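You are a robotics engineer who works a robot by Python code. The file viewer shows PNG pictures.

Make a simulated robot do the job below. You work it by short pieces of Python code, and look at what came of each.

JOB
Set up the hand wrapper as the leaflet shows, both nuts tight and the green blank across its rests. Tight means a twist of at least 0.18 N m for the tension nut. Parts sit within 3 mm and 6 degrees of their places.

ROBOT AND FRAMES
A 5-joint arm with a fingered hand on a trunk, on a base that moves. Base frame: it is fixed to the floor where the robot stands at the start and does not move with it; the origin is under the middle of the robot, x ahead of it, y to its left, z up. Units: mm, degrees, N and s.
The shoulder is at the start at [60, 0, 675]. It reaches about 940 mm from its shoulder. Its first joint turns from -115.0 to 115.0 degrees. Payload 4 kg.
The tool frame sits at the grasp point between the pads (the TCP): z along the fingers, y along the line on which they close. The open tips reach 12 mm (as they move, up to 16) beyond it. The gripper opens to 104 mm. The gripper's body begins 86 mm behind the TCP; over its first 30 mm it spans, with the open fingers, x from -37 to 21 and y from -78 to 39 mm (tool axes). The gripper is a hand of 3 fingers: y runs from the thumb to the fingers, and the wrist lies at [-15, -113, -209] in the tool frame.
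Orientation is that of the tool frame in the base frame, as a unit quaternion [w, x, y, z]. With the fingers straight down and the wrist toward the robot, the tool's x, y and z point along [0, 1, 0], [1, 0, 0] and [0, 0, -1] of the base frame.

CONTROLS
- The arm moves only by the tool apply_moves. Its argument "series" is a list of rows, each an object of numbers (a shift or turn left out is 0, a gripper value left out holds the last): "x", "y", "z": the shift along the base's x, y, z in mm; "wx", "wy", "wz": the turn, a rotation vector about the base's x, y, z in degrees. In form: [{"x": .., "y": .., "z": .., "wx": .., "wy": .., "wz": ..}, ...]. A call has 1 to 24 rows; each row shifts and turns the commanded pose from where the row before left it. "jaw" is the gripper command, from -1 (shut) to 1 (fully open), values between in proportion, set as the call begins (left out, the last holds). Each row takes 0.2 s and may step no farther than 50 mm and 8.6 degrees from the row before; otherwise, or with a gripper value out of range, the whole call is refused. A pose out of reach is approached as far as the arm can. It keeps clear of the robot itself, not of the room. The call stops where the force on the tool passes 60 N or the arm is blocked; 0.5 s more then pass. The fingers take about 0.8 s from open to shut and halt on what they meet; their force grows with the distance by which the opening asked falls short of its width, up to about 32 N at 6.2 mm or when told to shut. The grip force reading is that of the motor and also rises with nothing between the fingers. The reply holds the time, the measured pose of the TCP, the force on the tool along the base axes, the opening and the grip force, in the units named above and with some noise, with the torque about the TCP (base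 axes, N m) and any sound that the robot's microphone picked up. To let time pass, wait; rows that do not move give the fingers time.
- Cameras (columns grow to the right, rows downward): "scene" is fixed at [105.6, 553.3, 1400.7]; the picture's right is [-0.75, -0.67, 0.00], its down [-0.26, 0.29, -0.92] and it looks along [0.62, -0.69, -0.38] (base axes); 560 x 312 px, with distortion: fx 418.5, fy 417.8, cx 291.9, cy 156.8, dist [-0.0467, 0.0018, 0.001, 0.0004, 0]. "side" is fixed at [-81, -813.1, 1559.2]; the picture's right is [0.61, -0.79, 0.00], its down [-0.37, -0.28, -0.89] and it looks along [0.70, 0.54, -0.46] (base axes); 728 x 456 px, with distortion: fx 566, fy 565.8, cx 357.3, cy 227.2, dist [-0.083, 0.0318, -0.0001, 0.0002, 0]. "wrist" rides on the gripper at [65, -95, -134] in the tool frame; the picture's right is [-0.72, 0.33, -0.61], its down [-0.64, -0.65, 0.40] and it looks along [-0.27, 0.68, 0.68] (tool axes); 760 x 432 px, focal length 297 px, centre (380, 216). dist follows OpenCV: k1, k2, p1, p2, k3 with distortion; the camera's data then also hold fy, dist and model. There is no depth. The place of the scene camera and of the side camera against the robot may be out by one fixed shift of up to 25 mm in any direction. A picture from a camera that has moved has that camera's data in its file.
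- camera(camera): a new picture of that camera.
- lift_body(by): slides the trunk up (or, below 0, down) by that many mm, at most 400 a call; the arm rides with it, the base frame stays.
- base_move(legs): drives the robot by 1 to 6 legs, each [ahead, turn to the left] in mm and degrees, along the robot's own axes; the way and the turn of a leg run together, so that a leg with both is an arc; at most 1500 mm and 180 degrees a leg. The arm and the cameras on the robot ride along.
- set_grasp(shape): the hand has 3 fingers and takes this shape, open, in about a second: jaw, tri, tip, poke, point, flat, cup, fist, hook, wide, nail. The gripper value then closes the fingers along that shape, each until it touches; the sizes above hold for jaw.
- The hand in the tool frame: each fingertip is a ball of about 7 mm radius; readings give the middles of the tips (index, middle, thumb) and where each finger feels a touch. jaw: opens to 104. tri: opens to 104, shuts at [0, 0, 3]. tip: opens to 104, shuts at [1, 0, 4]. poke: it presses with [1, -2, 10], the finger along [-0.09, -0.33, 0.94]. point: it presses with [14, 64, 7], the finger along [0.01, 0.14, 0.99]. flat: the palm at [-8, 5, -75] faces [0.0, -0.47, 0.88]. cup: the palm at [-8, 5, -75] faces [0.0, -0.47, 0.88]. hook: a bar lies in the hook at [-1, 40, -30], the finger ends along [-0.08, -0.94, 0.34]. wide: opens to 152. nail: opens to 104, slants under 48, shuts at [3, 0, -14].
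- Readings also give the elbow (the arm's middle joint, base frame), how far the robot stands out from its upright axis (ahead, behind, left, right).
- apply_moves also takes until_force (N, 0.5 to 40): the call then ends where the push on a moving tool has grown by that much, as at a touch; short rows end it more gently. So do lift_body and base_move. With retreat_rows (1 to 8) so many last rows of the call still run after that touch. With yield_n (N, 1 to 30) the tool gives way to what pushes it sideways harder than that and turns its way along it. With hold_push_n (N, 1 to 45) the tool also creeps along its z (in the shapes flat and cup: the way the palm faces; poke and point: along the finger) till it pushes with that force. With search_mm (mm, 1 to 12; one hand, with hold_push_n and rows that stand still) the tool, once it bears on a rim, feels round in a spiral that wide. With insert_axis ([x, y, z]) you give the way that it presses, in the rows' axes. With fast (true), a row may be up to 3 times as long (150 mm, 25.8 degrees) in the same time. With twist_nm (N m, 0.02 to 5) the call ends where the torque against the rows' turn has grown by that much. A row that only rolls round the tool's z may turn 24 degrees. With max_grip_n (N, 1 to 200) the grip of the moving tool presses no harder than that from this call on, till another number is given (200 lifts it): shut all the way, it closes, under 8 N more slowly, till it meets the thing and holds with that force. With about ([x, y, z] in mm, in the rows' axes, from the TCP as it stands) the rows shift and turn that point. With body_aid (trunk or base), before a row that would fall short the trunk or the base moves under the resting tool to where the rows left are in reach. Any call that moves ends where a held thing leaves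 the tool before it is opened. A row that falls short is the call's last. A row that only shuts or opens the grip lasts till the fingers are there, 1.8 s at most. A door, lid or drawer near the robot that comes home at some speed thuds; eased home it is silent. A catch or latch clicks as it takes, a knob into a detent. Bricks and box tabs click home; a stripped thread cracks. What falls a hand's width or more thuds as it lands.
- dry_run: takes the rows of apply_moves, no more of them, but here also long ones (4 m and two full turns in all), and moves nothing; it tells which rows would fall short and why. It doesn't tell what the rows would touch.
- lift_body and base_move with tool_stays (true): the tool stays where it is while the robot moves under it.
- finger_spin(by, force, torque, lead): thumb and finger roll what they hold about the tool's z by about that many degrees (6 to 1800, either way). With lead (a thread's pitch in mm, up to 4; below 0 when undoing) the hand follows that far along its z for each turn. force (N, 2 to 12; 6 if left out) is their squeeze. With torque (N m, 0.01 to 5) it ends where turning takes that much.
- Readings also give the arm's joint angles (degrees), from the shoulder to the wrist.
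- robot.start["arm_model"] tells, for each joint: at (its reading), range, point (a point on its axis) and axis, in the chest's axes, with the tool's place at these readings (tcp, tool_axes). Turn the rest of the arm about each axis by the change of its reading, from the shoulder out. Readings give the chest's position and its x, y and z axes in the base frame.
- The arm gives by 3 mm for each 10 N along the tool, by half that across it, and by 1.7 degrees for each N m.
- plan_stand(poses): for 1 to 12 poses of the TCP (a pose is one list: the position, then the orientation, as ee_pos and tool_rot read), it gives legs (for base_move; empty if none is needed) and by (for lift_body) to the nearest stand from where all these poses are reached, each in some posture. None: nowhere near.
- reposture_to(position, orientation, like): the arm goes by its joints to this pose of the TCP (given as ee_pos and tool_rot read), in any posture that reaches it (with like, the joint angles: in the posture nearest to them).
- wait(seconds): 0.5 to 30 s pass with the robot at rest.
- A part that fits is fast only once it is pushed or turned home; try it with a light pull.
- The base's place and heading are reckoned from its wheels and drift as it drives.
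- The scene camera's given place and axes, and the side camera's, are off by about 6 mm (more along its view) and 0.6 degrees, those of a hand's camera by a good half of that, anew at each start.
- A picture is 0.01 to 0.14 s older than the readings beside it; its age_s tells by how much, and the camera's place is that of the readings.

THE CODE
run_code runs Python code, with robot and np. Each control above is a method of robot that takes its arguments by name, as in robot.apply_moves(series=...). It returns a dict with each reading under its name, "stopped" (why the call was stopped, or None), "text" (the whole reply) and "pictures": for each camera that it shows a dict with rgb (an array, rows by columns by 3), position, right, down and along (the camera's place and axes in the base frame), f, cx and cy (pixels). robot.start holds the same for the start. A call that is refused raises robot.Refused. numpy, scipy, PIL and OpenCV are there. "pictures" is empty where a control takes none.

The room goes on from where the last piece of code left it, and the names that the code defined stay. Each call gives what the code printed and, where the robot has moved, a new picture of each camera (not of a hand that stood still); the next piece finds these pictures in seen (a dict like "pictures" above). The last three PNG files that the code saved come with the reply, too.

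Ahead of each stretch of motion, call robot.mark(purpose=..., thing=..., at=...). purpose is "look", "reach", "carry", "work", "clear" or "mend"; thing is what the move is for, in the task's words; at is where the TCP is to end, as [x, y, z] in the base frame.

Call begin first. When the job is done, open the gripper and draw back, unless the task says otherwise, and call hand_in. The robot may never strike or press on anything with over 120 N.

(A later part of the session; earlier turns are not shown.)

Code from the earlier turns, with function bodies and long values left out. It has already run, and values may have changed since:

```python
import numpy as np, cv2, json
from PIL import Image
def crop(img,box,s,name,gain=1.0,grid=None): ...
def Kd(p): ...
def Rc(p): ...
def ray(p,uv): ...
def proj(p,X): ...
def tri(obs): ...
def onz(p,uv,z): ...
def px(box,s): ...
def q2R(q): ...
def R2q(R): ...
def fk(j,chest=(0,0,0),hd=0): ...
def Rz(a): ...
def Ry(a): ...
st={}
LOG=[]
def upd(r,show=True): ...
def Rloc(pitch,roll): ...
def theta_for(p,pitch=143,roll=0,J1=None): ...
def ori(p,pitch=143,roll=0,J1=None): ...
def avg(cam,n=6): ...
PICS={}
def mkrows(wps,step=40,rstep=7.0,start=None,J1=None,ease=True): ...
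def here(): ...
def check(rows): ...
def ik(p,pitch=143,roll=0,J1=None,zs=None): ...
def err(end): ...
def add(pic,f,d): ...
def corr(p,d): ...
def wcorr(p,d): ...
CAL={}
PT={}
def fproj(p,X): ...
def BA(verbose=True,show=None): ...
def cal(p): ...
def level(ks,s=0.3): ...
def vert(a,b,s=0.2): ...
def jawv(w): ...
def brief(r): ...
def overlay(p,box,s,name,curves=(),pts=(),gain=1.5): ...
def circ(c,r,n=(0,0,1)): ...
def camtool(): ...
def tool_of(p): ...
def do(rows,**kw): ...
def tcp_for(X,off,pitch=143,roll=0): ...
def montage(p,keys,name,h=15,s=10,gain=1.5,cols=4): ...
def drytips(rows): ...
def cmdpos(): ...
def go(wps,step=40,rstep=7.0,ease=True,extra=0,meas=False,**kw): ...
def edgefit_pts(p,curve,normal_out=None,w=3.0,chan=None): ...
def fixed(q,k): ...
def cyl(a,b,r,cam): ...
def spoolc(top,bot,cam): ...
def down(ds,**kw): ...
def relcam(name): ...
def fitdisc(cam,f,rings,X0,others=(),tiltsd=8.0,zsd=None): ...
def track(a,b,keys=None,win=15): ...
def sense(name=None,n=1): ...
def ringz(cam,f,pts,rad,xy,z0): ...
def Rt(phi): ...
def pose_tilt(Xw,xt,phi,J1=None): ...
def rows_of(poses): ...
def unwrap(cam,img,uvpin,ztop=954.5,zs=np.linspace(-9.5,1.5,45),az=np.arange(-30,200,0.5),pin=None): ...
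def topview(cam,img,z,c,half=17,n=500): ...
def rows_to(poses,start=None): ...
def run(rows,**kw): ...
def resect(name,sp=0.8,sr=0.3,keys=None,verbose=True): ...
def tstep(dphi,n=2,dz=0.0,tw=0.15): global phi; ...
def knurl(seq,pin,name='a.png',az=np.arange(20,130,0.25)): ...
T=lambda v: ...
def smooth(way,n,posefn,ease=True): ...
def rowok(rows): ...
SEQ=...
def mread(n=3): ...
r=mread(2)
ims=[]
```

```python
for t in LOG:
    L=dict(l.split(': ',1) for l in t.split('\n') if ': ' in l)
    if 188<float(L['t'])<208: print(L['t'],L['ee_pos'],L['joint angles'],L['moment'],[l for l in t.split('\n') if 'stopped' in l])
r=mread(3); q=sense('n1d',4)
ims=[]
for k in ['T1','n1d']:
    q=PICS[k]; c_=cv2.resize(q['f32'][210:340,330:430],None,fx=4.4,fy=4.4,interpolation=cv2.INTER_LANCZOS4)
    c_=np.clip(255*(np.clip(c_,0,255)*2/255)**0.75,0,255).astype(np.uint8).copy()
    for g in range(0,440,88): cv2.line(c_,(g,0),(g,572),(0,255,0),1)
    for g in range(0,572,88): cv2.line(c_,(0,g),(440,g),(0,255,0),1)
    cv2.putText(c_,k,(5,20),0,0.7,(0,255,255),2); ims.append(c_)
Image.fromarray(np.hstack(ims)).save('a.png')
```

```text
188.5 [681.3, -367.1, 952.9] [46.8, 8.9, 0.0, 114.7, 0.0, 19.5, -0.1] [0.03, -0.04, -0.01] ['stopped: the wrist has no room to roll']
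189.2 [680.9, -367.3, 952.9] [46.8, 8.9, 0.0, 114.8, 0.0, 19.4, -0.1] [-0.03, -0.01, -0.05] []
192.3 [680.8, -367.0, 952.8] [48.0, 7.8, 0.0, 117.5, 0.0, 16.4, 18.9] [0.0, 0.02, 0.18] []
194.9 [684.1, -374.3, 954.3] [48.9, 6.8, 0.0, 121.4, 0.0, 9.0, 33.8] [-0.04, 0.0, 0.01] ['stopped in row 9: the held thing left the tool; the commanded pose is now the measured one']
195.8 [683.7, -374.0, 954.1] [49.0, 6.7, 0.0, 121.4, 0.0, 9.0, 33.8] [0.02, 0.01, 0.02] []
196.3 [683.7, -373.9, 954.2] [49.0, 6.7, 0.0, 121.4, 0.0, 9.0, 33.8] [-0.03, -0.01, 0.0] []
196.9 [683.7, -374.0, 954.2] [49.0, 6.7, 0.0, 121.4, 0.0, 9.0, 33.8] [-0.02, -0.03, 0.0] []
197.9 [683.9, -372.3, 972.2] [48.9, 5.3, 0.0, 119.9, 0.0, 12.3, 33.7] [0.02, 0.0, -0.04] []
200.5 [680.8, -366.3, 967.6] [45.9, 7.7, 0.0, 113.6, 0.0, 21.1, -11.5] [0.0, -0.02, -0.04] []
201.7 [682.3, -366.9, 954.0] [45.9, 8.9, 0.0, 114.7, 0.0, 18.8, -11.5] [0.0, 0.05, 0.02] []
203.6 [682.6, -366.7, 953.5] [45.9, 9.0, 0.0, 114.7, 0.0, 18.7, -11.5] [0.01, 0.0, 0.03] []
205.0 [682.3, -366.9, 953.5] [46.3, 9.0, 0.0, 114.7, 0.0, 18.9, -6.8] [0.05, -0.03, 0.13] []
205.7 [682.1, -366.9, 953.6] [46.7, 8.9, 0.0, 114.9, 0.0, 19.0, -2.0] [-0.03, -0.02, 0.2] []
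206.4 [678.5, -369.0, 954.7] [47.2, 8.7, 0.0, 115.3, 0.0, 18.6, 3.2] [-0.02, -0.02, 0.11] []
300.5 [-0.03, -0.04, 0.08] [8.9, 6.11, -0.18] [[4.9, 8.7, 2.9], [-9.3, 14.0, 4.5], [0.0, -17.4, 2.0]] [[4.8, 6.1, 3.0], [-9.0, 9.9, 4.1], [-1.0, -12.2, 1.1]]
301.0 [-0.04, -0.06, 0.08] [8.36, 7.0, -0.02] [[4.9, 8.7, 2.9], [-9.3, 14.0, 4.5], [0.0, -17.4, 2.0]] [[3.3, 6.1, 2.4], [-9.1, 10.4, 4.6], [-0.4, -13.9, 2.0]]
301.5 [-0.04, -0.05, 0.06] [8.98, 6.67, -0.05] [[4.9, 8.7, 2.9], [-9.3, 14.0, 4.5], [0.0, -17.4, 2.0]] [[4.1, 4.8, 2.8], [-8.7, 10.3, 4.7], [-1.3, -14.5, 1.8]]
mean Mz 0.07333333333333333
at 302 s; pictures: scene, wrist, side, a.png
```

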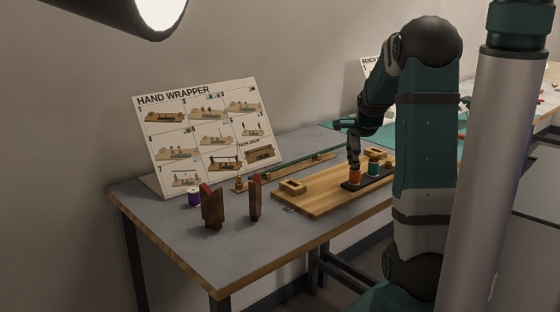

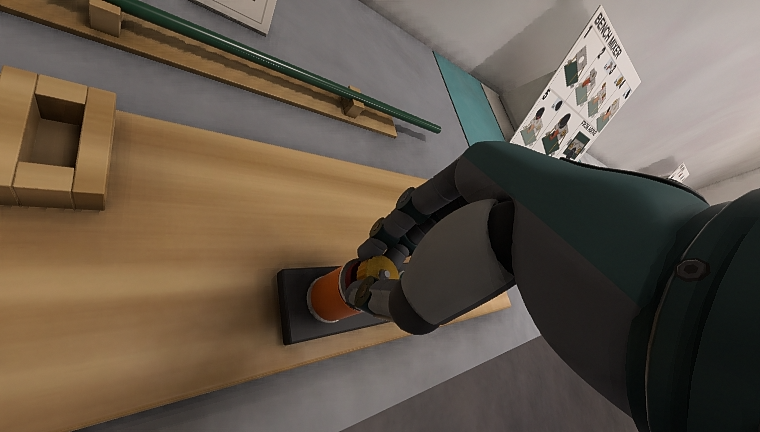

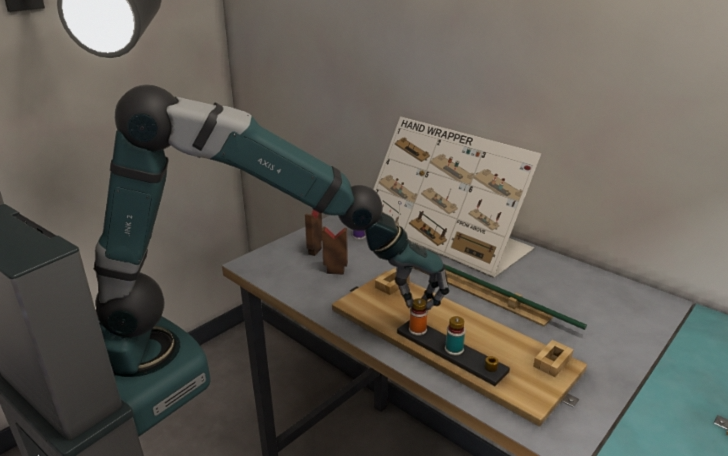

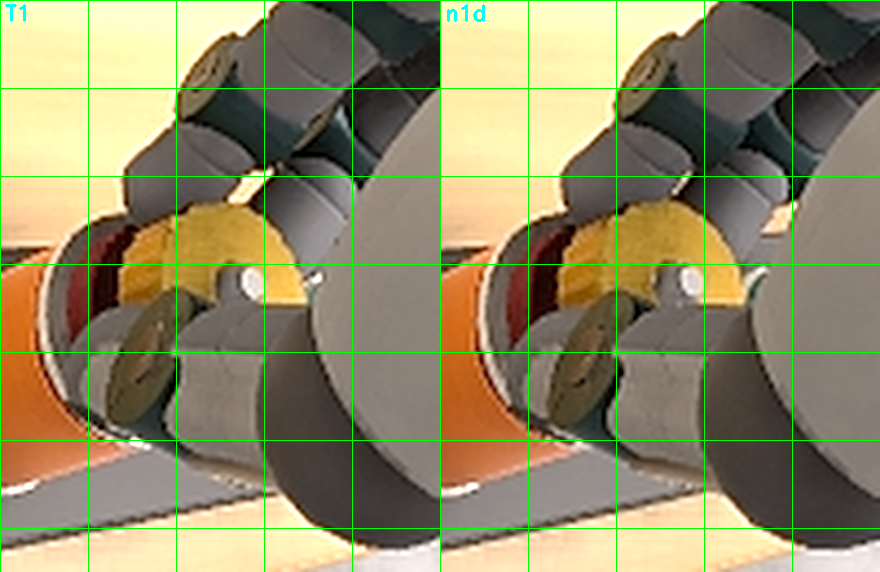

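```python
piv=np.array([-4.5,-8.0,3.6]); Xq=st['p']+st['R']@piv
r=tstep(9.0,n=2,dz=0.0,tw=0.3); print(r['t'],r['fingertips'])
def nutT(r,pin,name):
    F=np.array(r['ft_force']); d=(np.r_[pin[:2],0]-np.r_[st['p'][:2],0])/1000
    return r['moment'][2]-np.cross(d,F)[2]
print('about the pin',nutT(r,PT['pin1'],''))
q=SEQ[-1]; crop(q['f32'],(320,200,440,340),6,'a.png',gain=2.0)
```

```text
phi 9.0 yaw -59.1 M [-0.05, 0.0, 0.2] F [15.3, 11.2, -0.5] grip 31.8 12.4 piv [ 679.19 -359.84  948.05] tips [6.8, 7.7, 3.1] [-3.1, -18.4, 1.5] touch [[3.8, 6.1, 3.7], [-9.8, 11.1, 3.9], [-2.8, -13.8, 1.4]] None
302.4 [[6.8, 7.7, 3.1], [-8.6, 14.6, 3.7], [-3.1, -18.4, 1.5]]
about the pin 0.20340218475737937
at 302 s; pictures: scene, wrist, side, a.png
```

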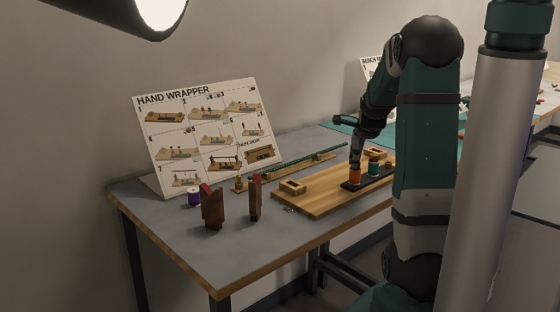

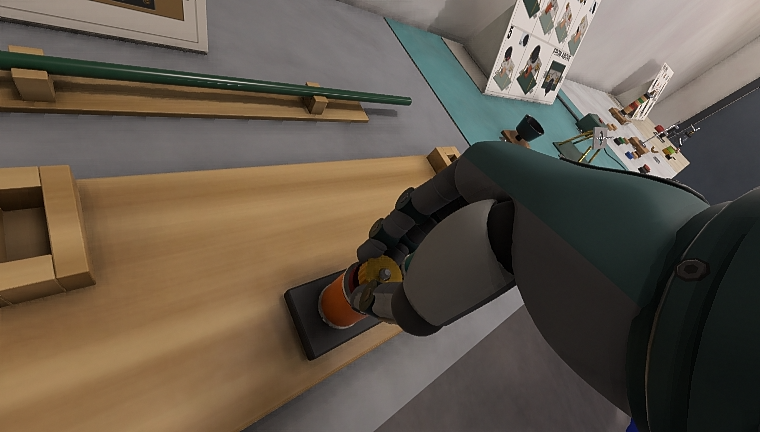

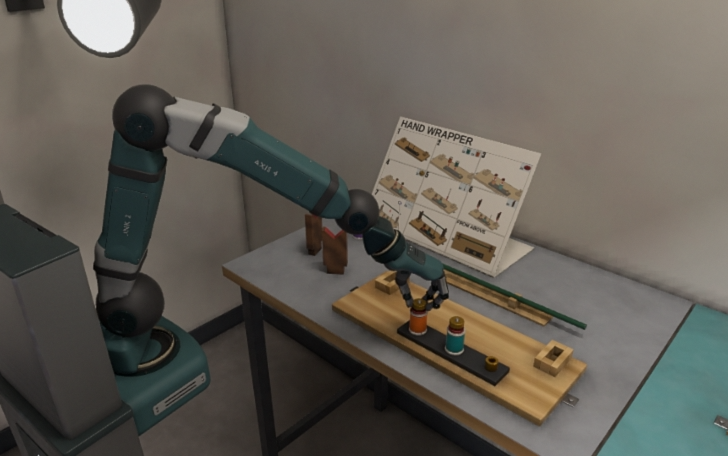

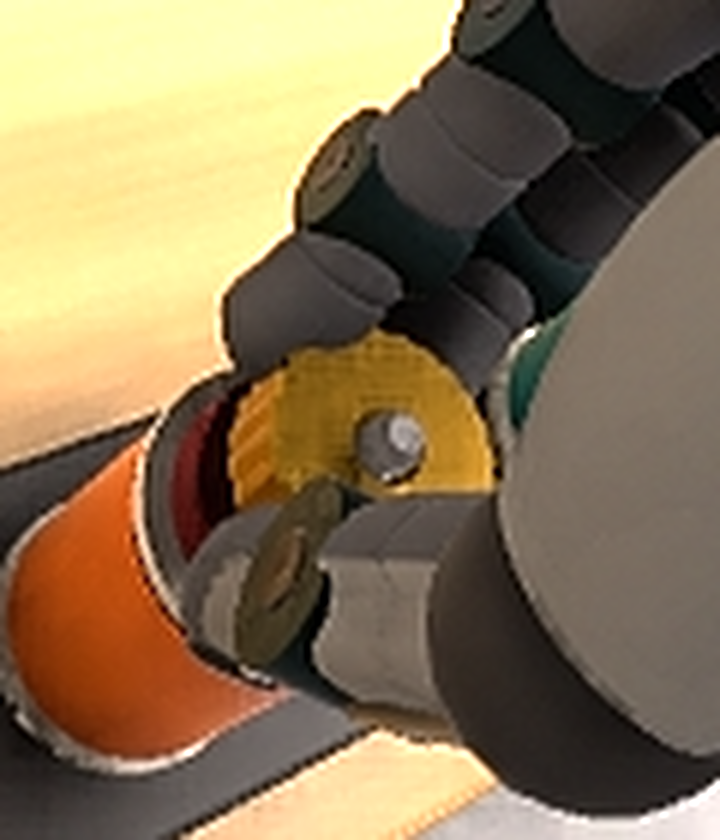

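```python
def pinpix(q,guess):
    g=q['f32'].mean(2); x,y=int(guess[0]),int(guess[1]); w=g[y-5:y+6,x-5:x+6]; s_=q['f32'][y-5:y+6,x-5:x+6,2]
    m=np.clip(s_-0.7*s_.max(),0,None); yy,xx=np.mgrid[y-5:y+6,x-5:x+6]; return np.array([(m*xx).sum()/m.sum(),(m*yy).sum()/m.sum()])
ims=[];az=np.arange(10,120,0.25)
for q,g in ((PICS['n1b'],None),(SEQ[0],(382,272)),(SEQ[1],(387,274)),(SEQ[2],(387,272))):
    c=cal(q); u=fproj(c,PT['pin1']) if g is None else np.array(g,float); 
    if g is not None: u=pinpix(q,u)
    print(u)
    im,_=unwrap(c,q['f32'],u,az=az,pin=PT['pin1'],zs=np.linspace(-10,2,40))
    im=cv2.resize(im,None,fx=2,fy=4,interpolation=cv2.INTER_CUBIC); im=np.clip(im*150/im[40:130,:500].mean(),0,255).astype(np.uint8).copy()
    for a in range(int(az[0]),int(az[-1]),10): X=int((a-az[0])*8); cv2.line(im,(X,0),(X,10),(0,255,255),1); cv2.putText(im,str(a),(X-10,24),0,0.4,(0,0,255),1)
    ims.append(im)
Image.fromarray(np.vstack(ims)).save('a.png')
```

```text
[382.76 270.47]
[379.14 275.85]
[386.48 273.99]
[386.66 271.82]
at 302 s; pictures: a.png
```

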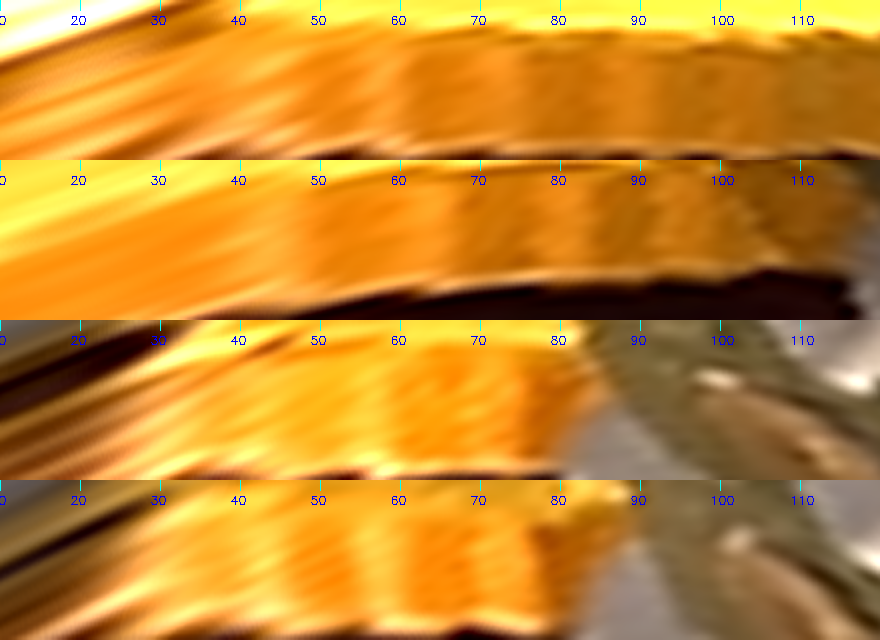

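```python
piv=np.array([-5.5,-4.0,3.6]); Xq=st['p']+st['R']@piv
r=tstep(6.0,n=2,dz=0.0,tw=0.2); print(r['t'],r['fingertips'])
print('about the pin',nutT(r,PT['pin1'],''))
q=SEQ[-1]; crop(q['f32'],(320,200,440,340),6,'a.png',gain=2.0)
```

```text
phi 15.0 yaw -67.2 M [-0.04, -0.01, -0.01] F [24.4, -6.7, 0.3] grip 32.5 3.3 piv [ 682.49 -371.24  948.19] tips [5.8, 2.8, 3.2] [12.0, 1.4, -3.0] touch [[6.3, 0.4, 2.9], [-9.2, 2.1, 3.1], [7.6, -1.4, 3.2]] None
303.3 [[5.8, 2.8, 3.2], [-12.1, 6.2, 2.9], [12.0, 1.4, -3.0]]
about the pin 0.06445022714197467
at 303 s; pictures: scene, wrist, side, a.png
```

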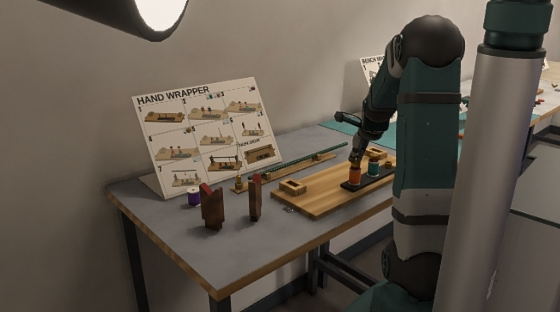

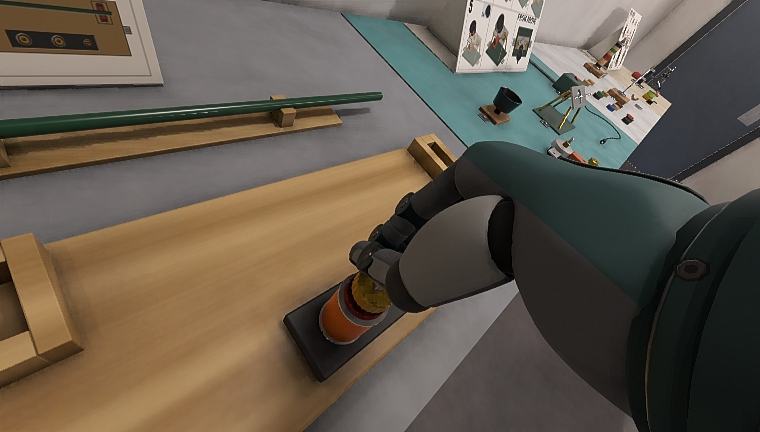

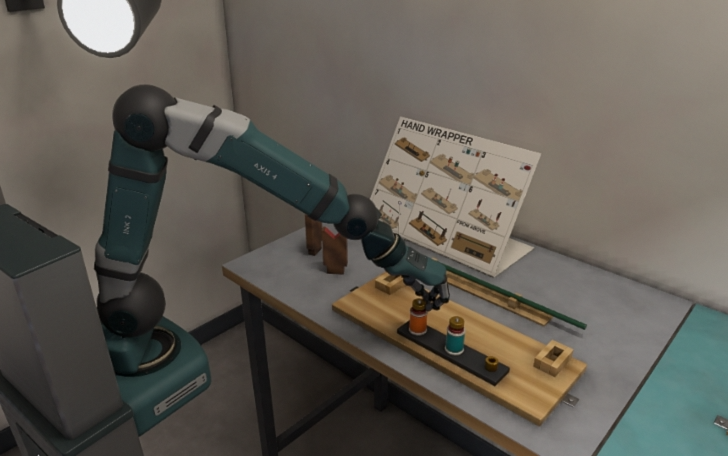

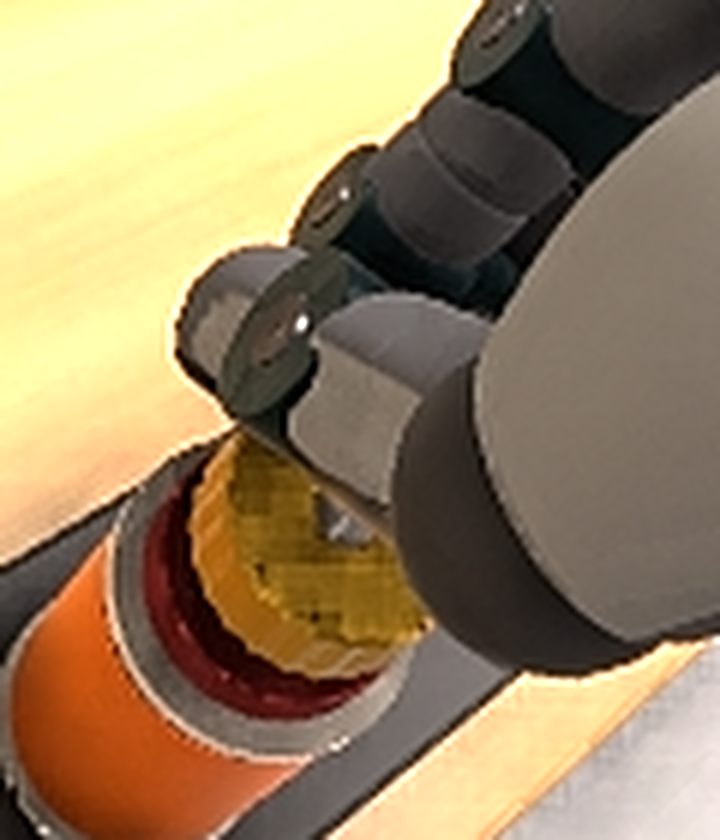

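```python
robot.mark(purpose='clear',thing='tension nut',at=[float(v) for v in st['p']+[3,-3,35]])
r=do([dict(x=9.0,y=-3.0,z=1.0),dict(x=4.0,y=-3.0,z=5.0),dict(z=10.0),dict(z=12.0),dict(z=12.0)],max_grip_n=5)
p=sense('n1e',6)
crop(p['f32'],(260,200,460,350),5,'a.png',gain=1.6)
```

```text
t: 304.5 | ee_pos: [693.5, -376.5, 966.4] | tool_rot: [-0.026, 0.972, 0.195, 0.13] | ft_force: [-0.3, -1.1, 5.9] | moment: [0.03, 0.04, 0.02] | grip_width: 0.4 | finger_force: 7.0 | fingertips: [[6.9, 3.2, 3.6], [-9.5, -1.5, 0.3], [7.6, -2.3, -0.2]] | touch: [-, [-15.2, -3.8, 7.8], -] | joint angles: [47.9, 8.7, 0.0, 114.8, 0.0, 16.9, 24.5] | stopped in row 4: the held thing left the tool; the commanded pose is now the measured one
tcp [ 693.4  -376.51  966.75]
at 305 s; pictures: scene, wrist, side, a.png
```

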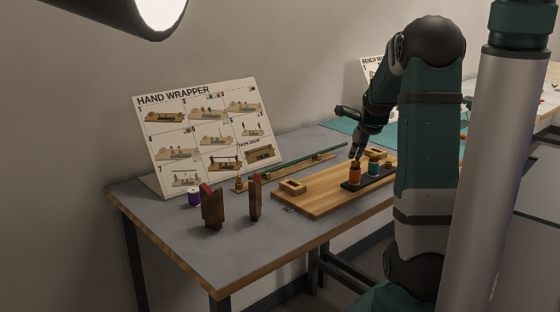

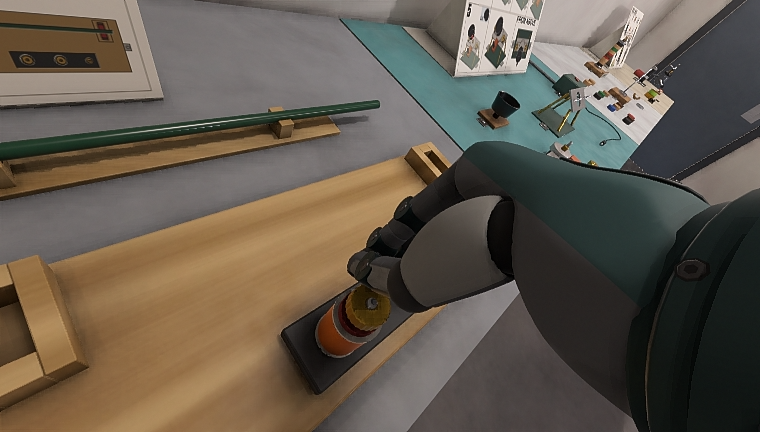

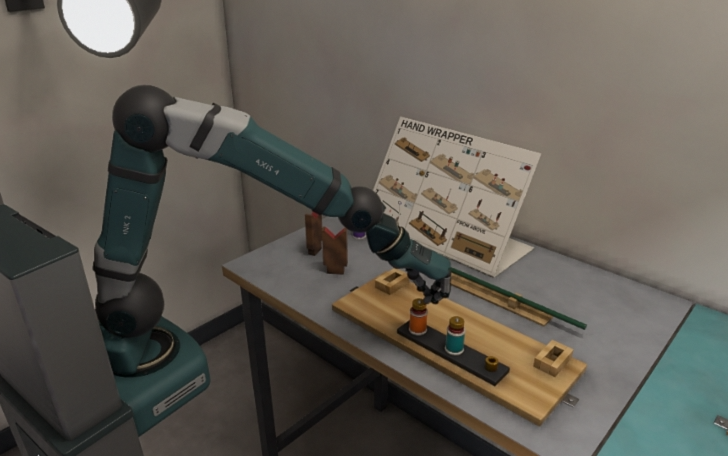

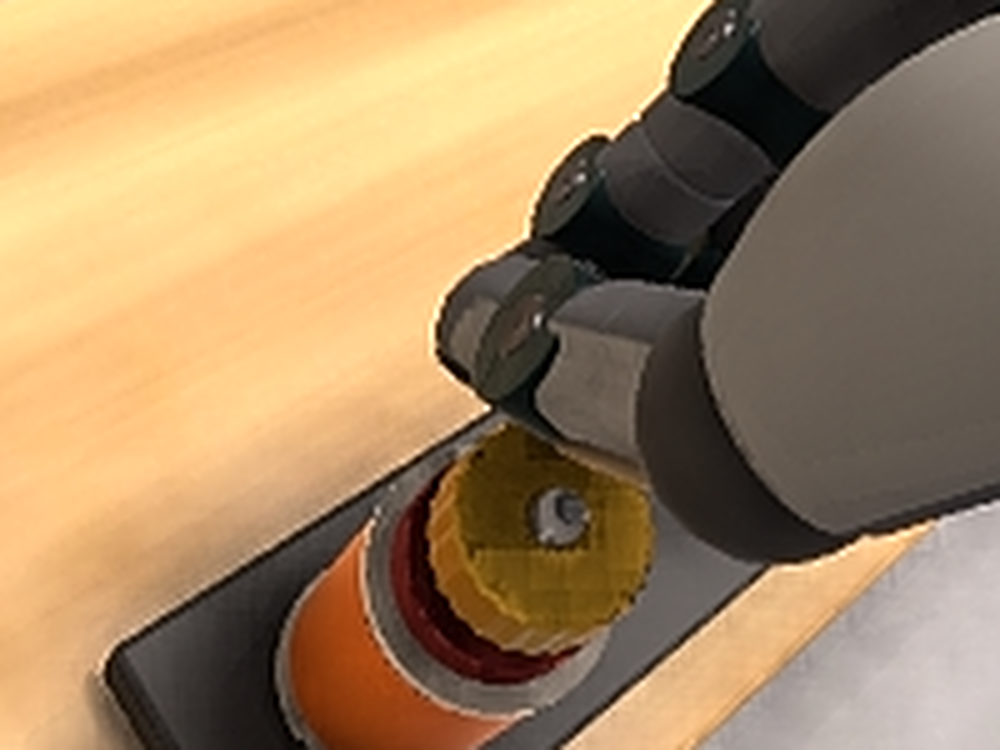

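```python
for k,q in PICS.items():
    if k in('S','C'): continue
    c=CAL.get(k) or cal(q)
    out=[]
    for n in('guidetop','guidering'):
        X=PT[n]; d=(X-c['position'])@c['along']; u=fproj(c,X)
        if d>0 and 0<u[0]<760 and 0<u[1]<432: out.append((n,np.round(u),round(np.linalg.norm(X-c['position']))))
    L=(PT['lfBL']+PT['lfTR'])/2; u=fproj(c,L)
    if out: print(k,out,'leaflet',np.round(u))
print({k:PT[k] for k in('guidetop','guidering','lfBL','lfBR','lfTL','lfTR','trFL','trFR','blankL','blankR')})
```

```text
W3 [('guidetop', array([29., 19.]), 452)] leaflet [  73. -165.]
W4 [('guidetop', array([481., 206.]), 438), ('guidering', array([551., 171.]), 406)] leaflet [548. 134.]
W5 [('guidetop', array([533., 189.]), 418), ('guidering', array([625., 144.]), 400)] leaflet [602. 112.]
W6 [('guidetop', array([455.,  96.]), 363), ('guidering', array([542.,  21.]), 343)] leaflet [526.  -2.]
W7 [('guidetop', array([454.,  96.]), 363), ('guidering', array([542.,  20.]), 343)] leaflet [526.  -2.]
W15 [('guidetop', array([626., 319.]), 501), ('guidering', array([738., 304.]), 486)] leaflet [704. 255.]
W16 [('guidetop', array([659., 317.]), 492)] leaflet [736. 249.]
W17 [('guidetop', array([661., 317.]), 493)] leaflet [737. 249.]
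W18 [('guidetop', array([622., 323.]), 501), ('guidering', array([732., 307.]), 486)] leaflet [698. 258.]
W30 [('guidetop', array([583., 303.]), 435), ('guidering', array([694., 282.]), 415)] leaflet [662. 225.]
W31 [('guidetop', array([614., 299.]), 427), ('guidering', array([743., 275.]), 414)] leaflet [694. 217.]
W32 [('guidetop', array([581., 300.]), 438), ('guidering', array([690., 280.]), 418)] leaflet [659. 223.]
W44 [('guidetop', array([590., 356.]), 404), ('guidering', array([722., 346.]), 383)] leaflet [677. 262.]
W45 [('guidetop', array([625., 353.]), 394)] leaflet [715. 253.]
W46 [('guidetop', array([589., 350.]), 408), ('guidering', array([719., 340.]), 386)] leaflet [677. 258.]
{'guidetop': array([ 934.94, -153.73,  906.83]), 'guidering': array([ 934.6 , -153.23, 1004.78]), 'lfBL': array([1034.25,   30.38,  863.48]), 'lfBR': array([ 982.48, -388.51,  863.14]), 'lfTL': array([1181.44,   12.  , 1126.06]), 'lfTR': array([1130.3 , -406.07, 1125.85]), 'trFL': array([ 916.04, -132.46,  864.9 ]), 'trFR': array([ 875.19, -550.9 ,  864.86]), 'blankL': array([ 928.59, -188.7 ,  887.43]), 'blankR': array([ 885.27, -627.97,  887.6 ])}
at 305 s; pictures: none, as the robot has not moved
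```

```python
def camof(k):
    q=PICS[k]; c=dict(CAL.get(k) or cal(q)); c['f32']=q['f32']; return c
def view(k,centre,half,n=500,up=(0,0,1.),gain=1.6):
    c=camof(k); centre=np.array(centre,float); d=centre-c['position']; d/=np.linalg.norm(d)
    rt=np.cross(d,up); rt/=np.linalg.norm(rt); u=np.cross(rt,d)
    a=np.linspace(-half[0],half[0],int(n*half[0]/half[1])); b=np.linspace(half[1],-half[1],n); A,B=np.meshgrid(a,b)
    X=centre+A[...,None]*rt+B[...,None]*u; uv=fproj(c,X).astype(np.float32)
    im=cv2.remap(c['f32'],uv[...,0],uv[...,1],cv2.INTER_LANCZOS4)
    im=np.clip(255*(np.clip(im,0,255)*gain/255)**0.8,0,255).astype(np.uint8).copy(); cv2.putText(im,k+' az %.0f el %.0f'%(np.degrees(np.arctan2(d[1],d[0])),np.degrees(np.arcsin(d[2]))),(3,14),0,0.45,(0,255,255),1); return im
Image.fromarray(np.hstack([view(k,[934.7,-153.5,940],(35,90),600,gain=1.3) for k in('W5','W6','W30','W44','W46','C')])).save('a.png')
def rect(k,n=1200,gain=1.3):
    c=camof(k); a=np.linspace(0,1,n); b=np.linspace(0,1,int(n*0.72)); A,B=np.meshgrid(a,b)
    X=(PT['lfTL']*(1-A[...,None])+PT['lfTR']*A[...,None])*(1-B[...,None])+(PT['lfBL']*(1-A[...,None])+PT['lfBR']*A[...,None])*B[...,None]
    uv=fproj(c,X).astype(np.float32); return np.clip(cv2.remap(c['f32'],uv[...,0],uv[...,1],cv2.INTER_LANCZOS4)*gain,0,255).astype(np.uint8)
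Image.fromarray(rect('W46')).save('b.png'); Image.fromarray(rect('W5')).save('c.png')
```

```text
at 305 s; pictures: a.png, b.png, c.png
```

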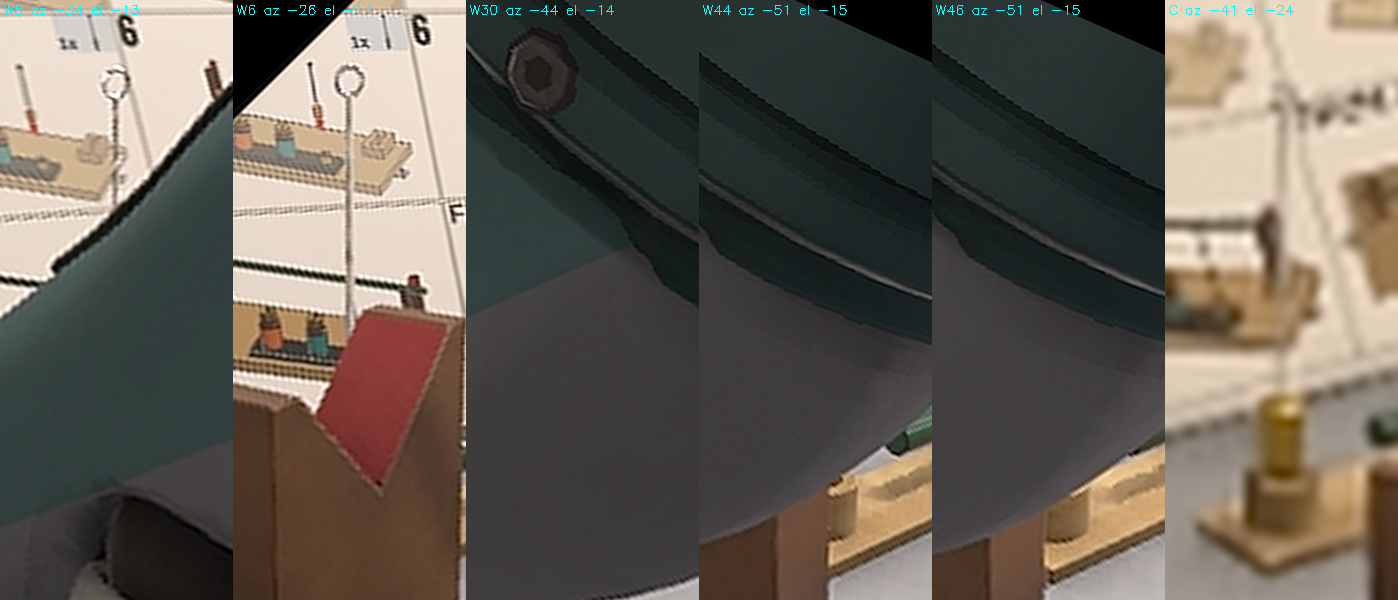

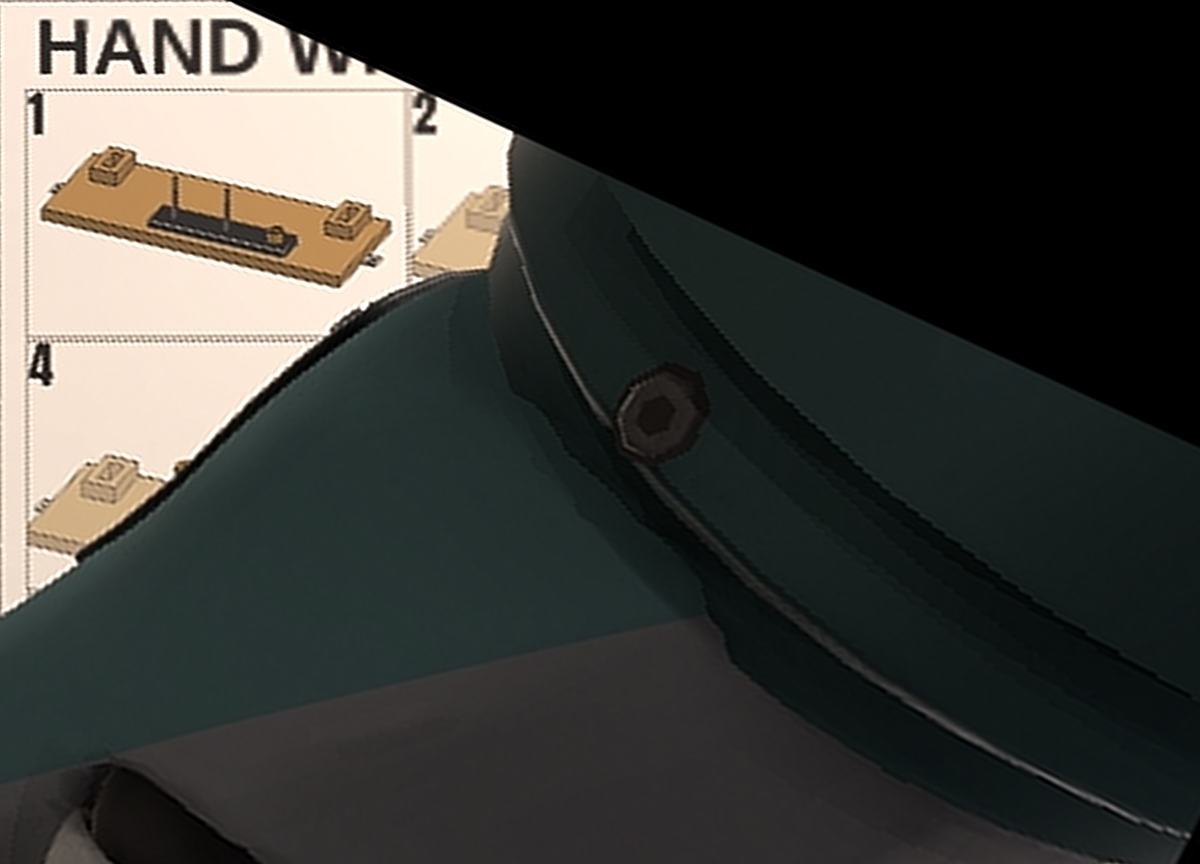

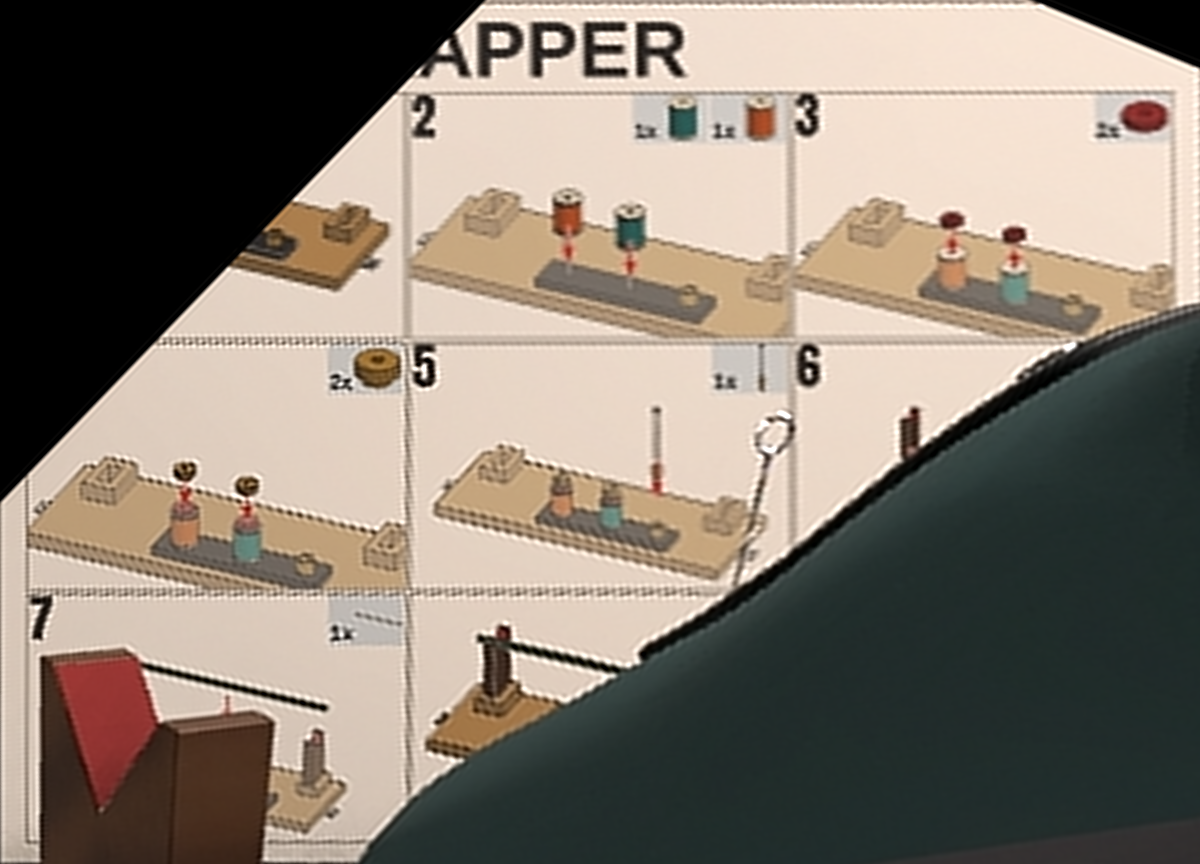

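```python
def rect(k,a0=0,a1=1,b0=0,b1=1,n=1200,gain=1.3):
    c=camof(k); a=np.linspace(a0,a1,n); b=np.linspace(b0,b1,int(n*0.72*(b1-b0)/(a1-a0))); A,B=np.meshgrid(a,b)
    X=(PT['lfTL']*(1-A[...,None])+PT['lfTR']*A[...,None])*(1-B[...,None])+(PT['lfBL']*(1-A[...,None])+PT['lfBR']*A[...,None])*B[...,None]
    uv=fproj(c,X).astype(np.float32); return np.clip(cv2.remap(c['f32'],uv[...,0],uv[...,1],cv2.INTER_LANCZOS4)*gain,0,255).astype(np.uint8)
p=sense('n1e',16)
Image.fromarray(np.vstack([rect('n1e',0.66,1,0.72,1,1100,1.7),rect('W6',0.66,1,0.72,1,1100,1.2)])).save('a.png')
Image.fromarray(rect('W6',0.33,0.67,0.38,1,900,1.2)).save('b.png')
```

```text
at 305 s; pictures: a.png, b.png
```

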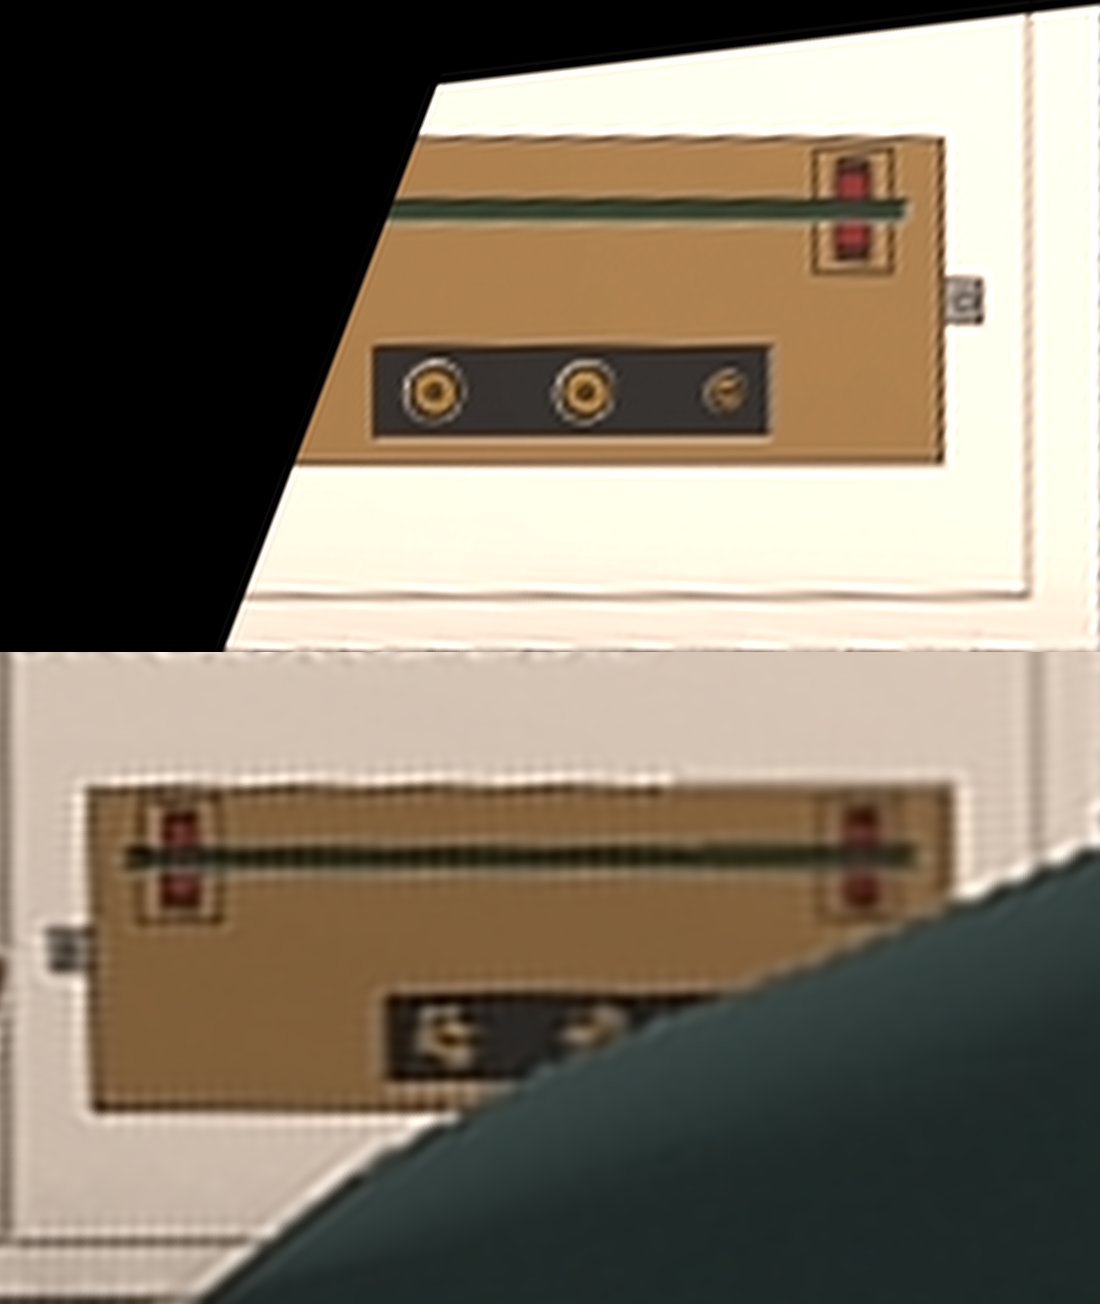

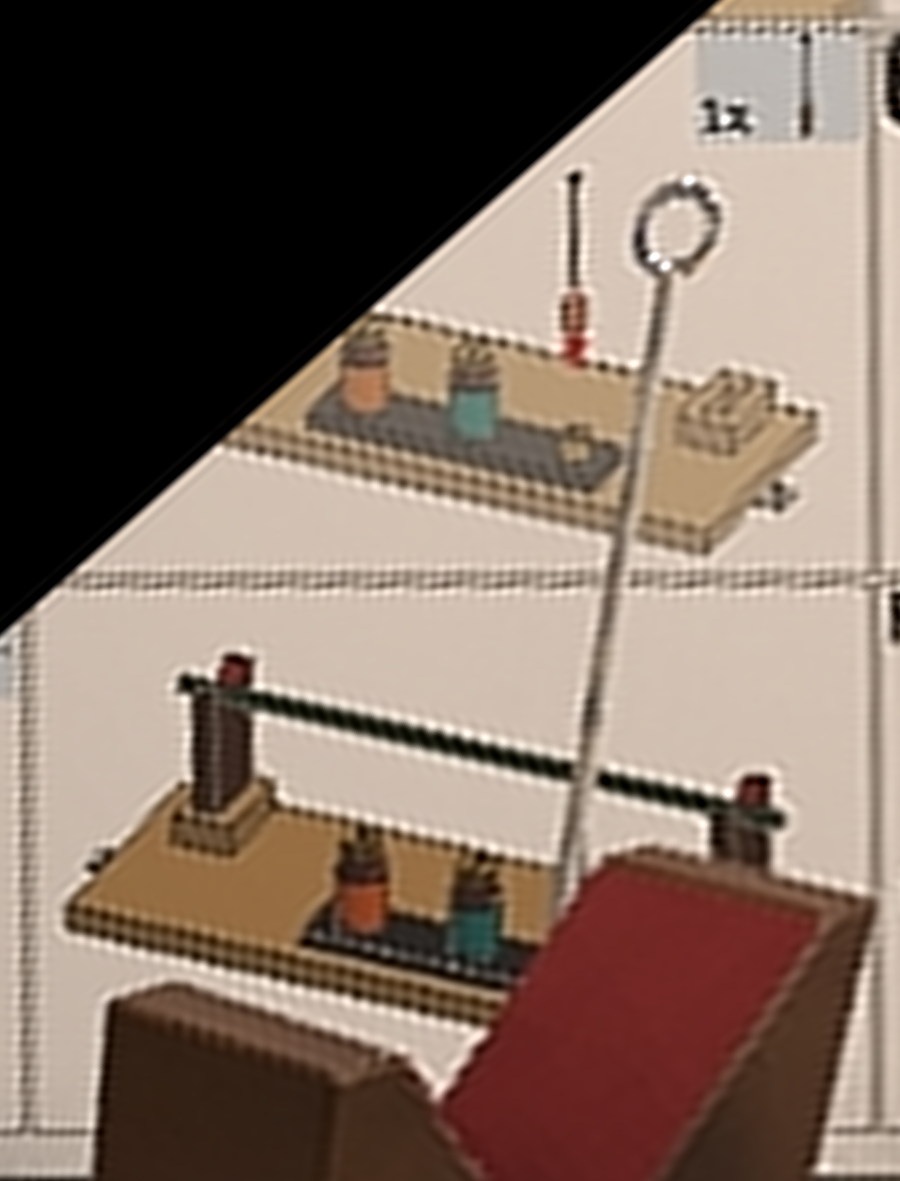

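```python
pivT=np.array([0.9,0.5,3.6])
G=np.array([934.7,-153.6,899.0]); PH=25.0
pG,RG,thG=pose_tilt(G,pivT,PH); xh=RG[:,0].copy(); xh[2]=0; xh/=np.linalg.norm(xh); print(pG,thG,xh)
cur=st['p']+st['R']@pivT
pre=G-45*xh+[0,0,45]
W=[np.r_[cur,15],np.r_[cur+[2,0,16],15],np.r_[cur+[40,25,30],17],np.r_[820,-275,985,22],np.r_[pre+[-20,-20,10],PH],np.r_[pre,PH]]
poses=smooth(W,12,lambda v:pose_tilt(v[:3],pivT,v[3]))
rows=rows_to(poses,start=(st['p'].copy(),st['R'].copy()))
print(np.round([q[0] for q in poses]))
robot.mark(purpose='reach',thing='thread guide',at=[float(v) for v in pG])
if rowok(rows):
    r=run(rows,jaw=jawv(20),max_grip_n=8)
    if r and r['stopped'] is None:
        r=robot.set_grasp(shape='tip'); upd(r,False); brief(r)
        p=sense('g0',8); c=cal(p)
        put=montage(c,['guidetop','guidering','trFL','blankL','lfBL','lfBR','trFR','blankR','purple','mortL'],'b.png',cols=5,h=20,s=6)
```

```text
[ 932.66 -154.85  901.88] -46.37881542372532 [0.72 0.69 0.  ]
[[ 696. -377.  983.]
 [ 709. -369.  992.]
 [ 732. -352.  997.]
 [ 754. -336.  996.]
 [ 776. -316.  994.]
 [ 799. -295.  991.]
 [ 820. -273.  987.]
 [ 840. -252.  980.]
 [ 857. -231.  970.]
 [ 873. -213.  960.]
 [ 888. -197.  953.]
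 [ 900. -186.  947.]]
n 12 max step 31.2 mm 2.1 deg
t: 307.4 | ee_pos: [900.8, -185.1, 943.2] | tool_rot: [-0.075, 0.918, 0.333, 0.202] | ft_force: [-0.4, -0.3, 0.2] | moment: [-0.03, 0.0, -0.01] | grip_width: 19.2 | finger_force: 0.1 | fingertips: [[5.9, 17.3, 4.5], [-11.3, 17.6, 4.2], [-0.4, -18.8, 3.0]] | joint angles: [20.8, 20.6, 0.0, 104.8, 0.0, 11.2, 37.8]
tcp [ 900.11 -186.09  944.04]
t: 308.3 | ee_pos: [900.2, -184.4, 943.6] | tool_rot: [-0.075, 0.918, 0.333, 0.202] | ft_force: [0.6, -0.3, 0.6] | moment: [0.02, 0.0, -0.01] | grip_width: 96.4 | finger_force: 0.1 | fingertips: [[1.3, 58.1, 1.7], [-9.1, -3.9, -45.4], [0.9, -57.8, 1.7]] | joint angles: [20.8, 20.6, 0.0, 105.0, 0.0, 11.0, 37.8]
at 309 s; pictures: scene, wrist, side, b.png
```

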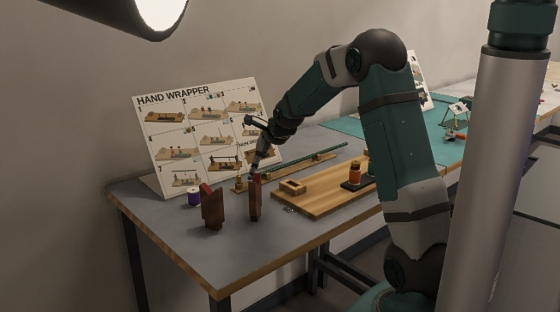

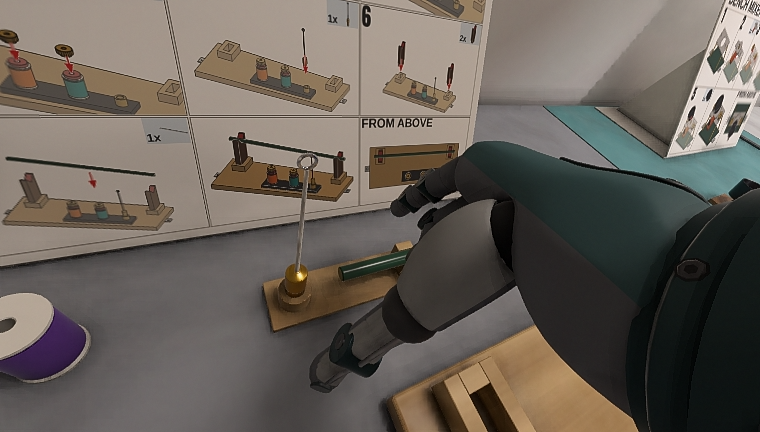

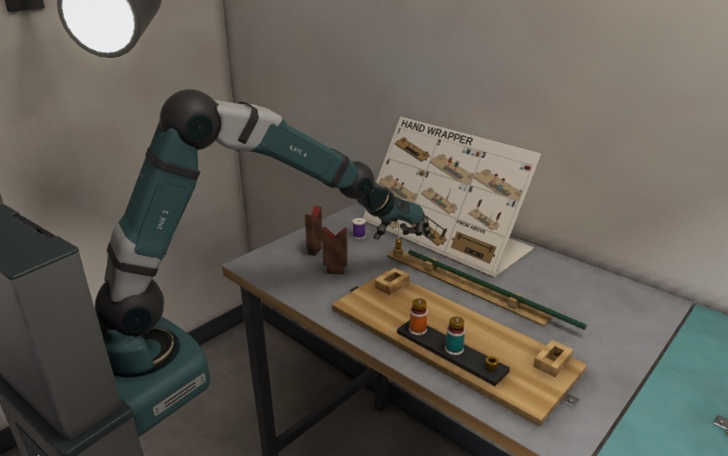

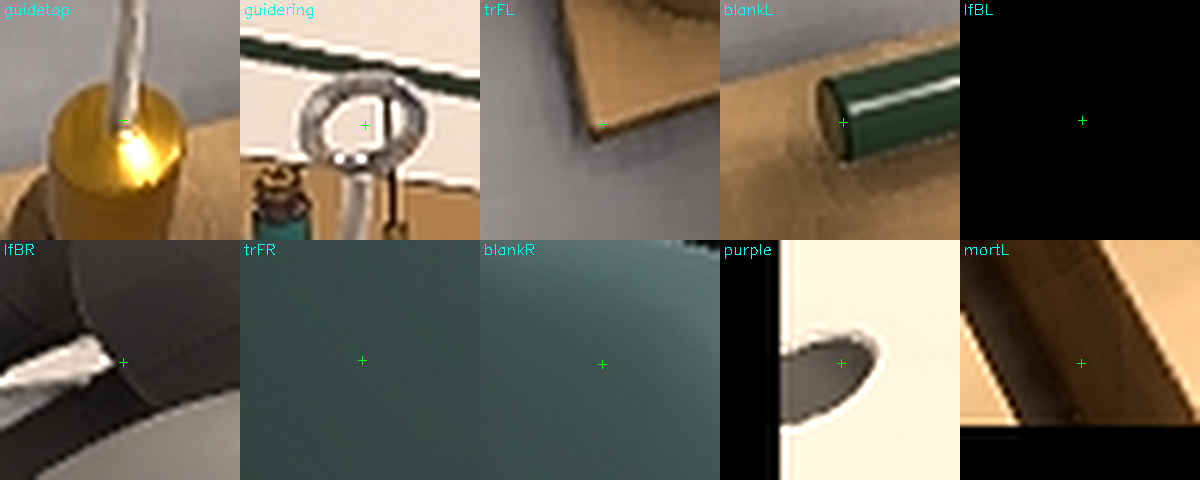

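```python
p=sense('g0',16)
box=(268,250,328,320); crop(p['f32'],box,13,'a.png',gain=1.6); fa=px(box,13)
box2=(288,142,328,182); crop(p['f32'],box2,20,'c.png',gain=1.3); fc=px(box2,20)
Image.fromarray(rect('g0',0.0,1,0.4,1,1600,1.5)).save('b.png')
```

```text
at 313 s; pictures: a.png, c.png, b.png
```

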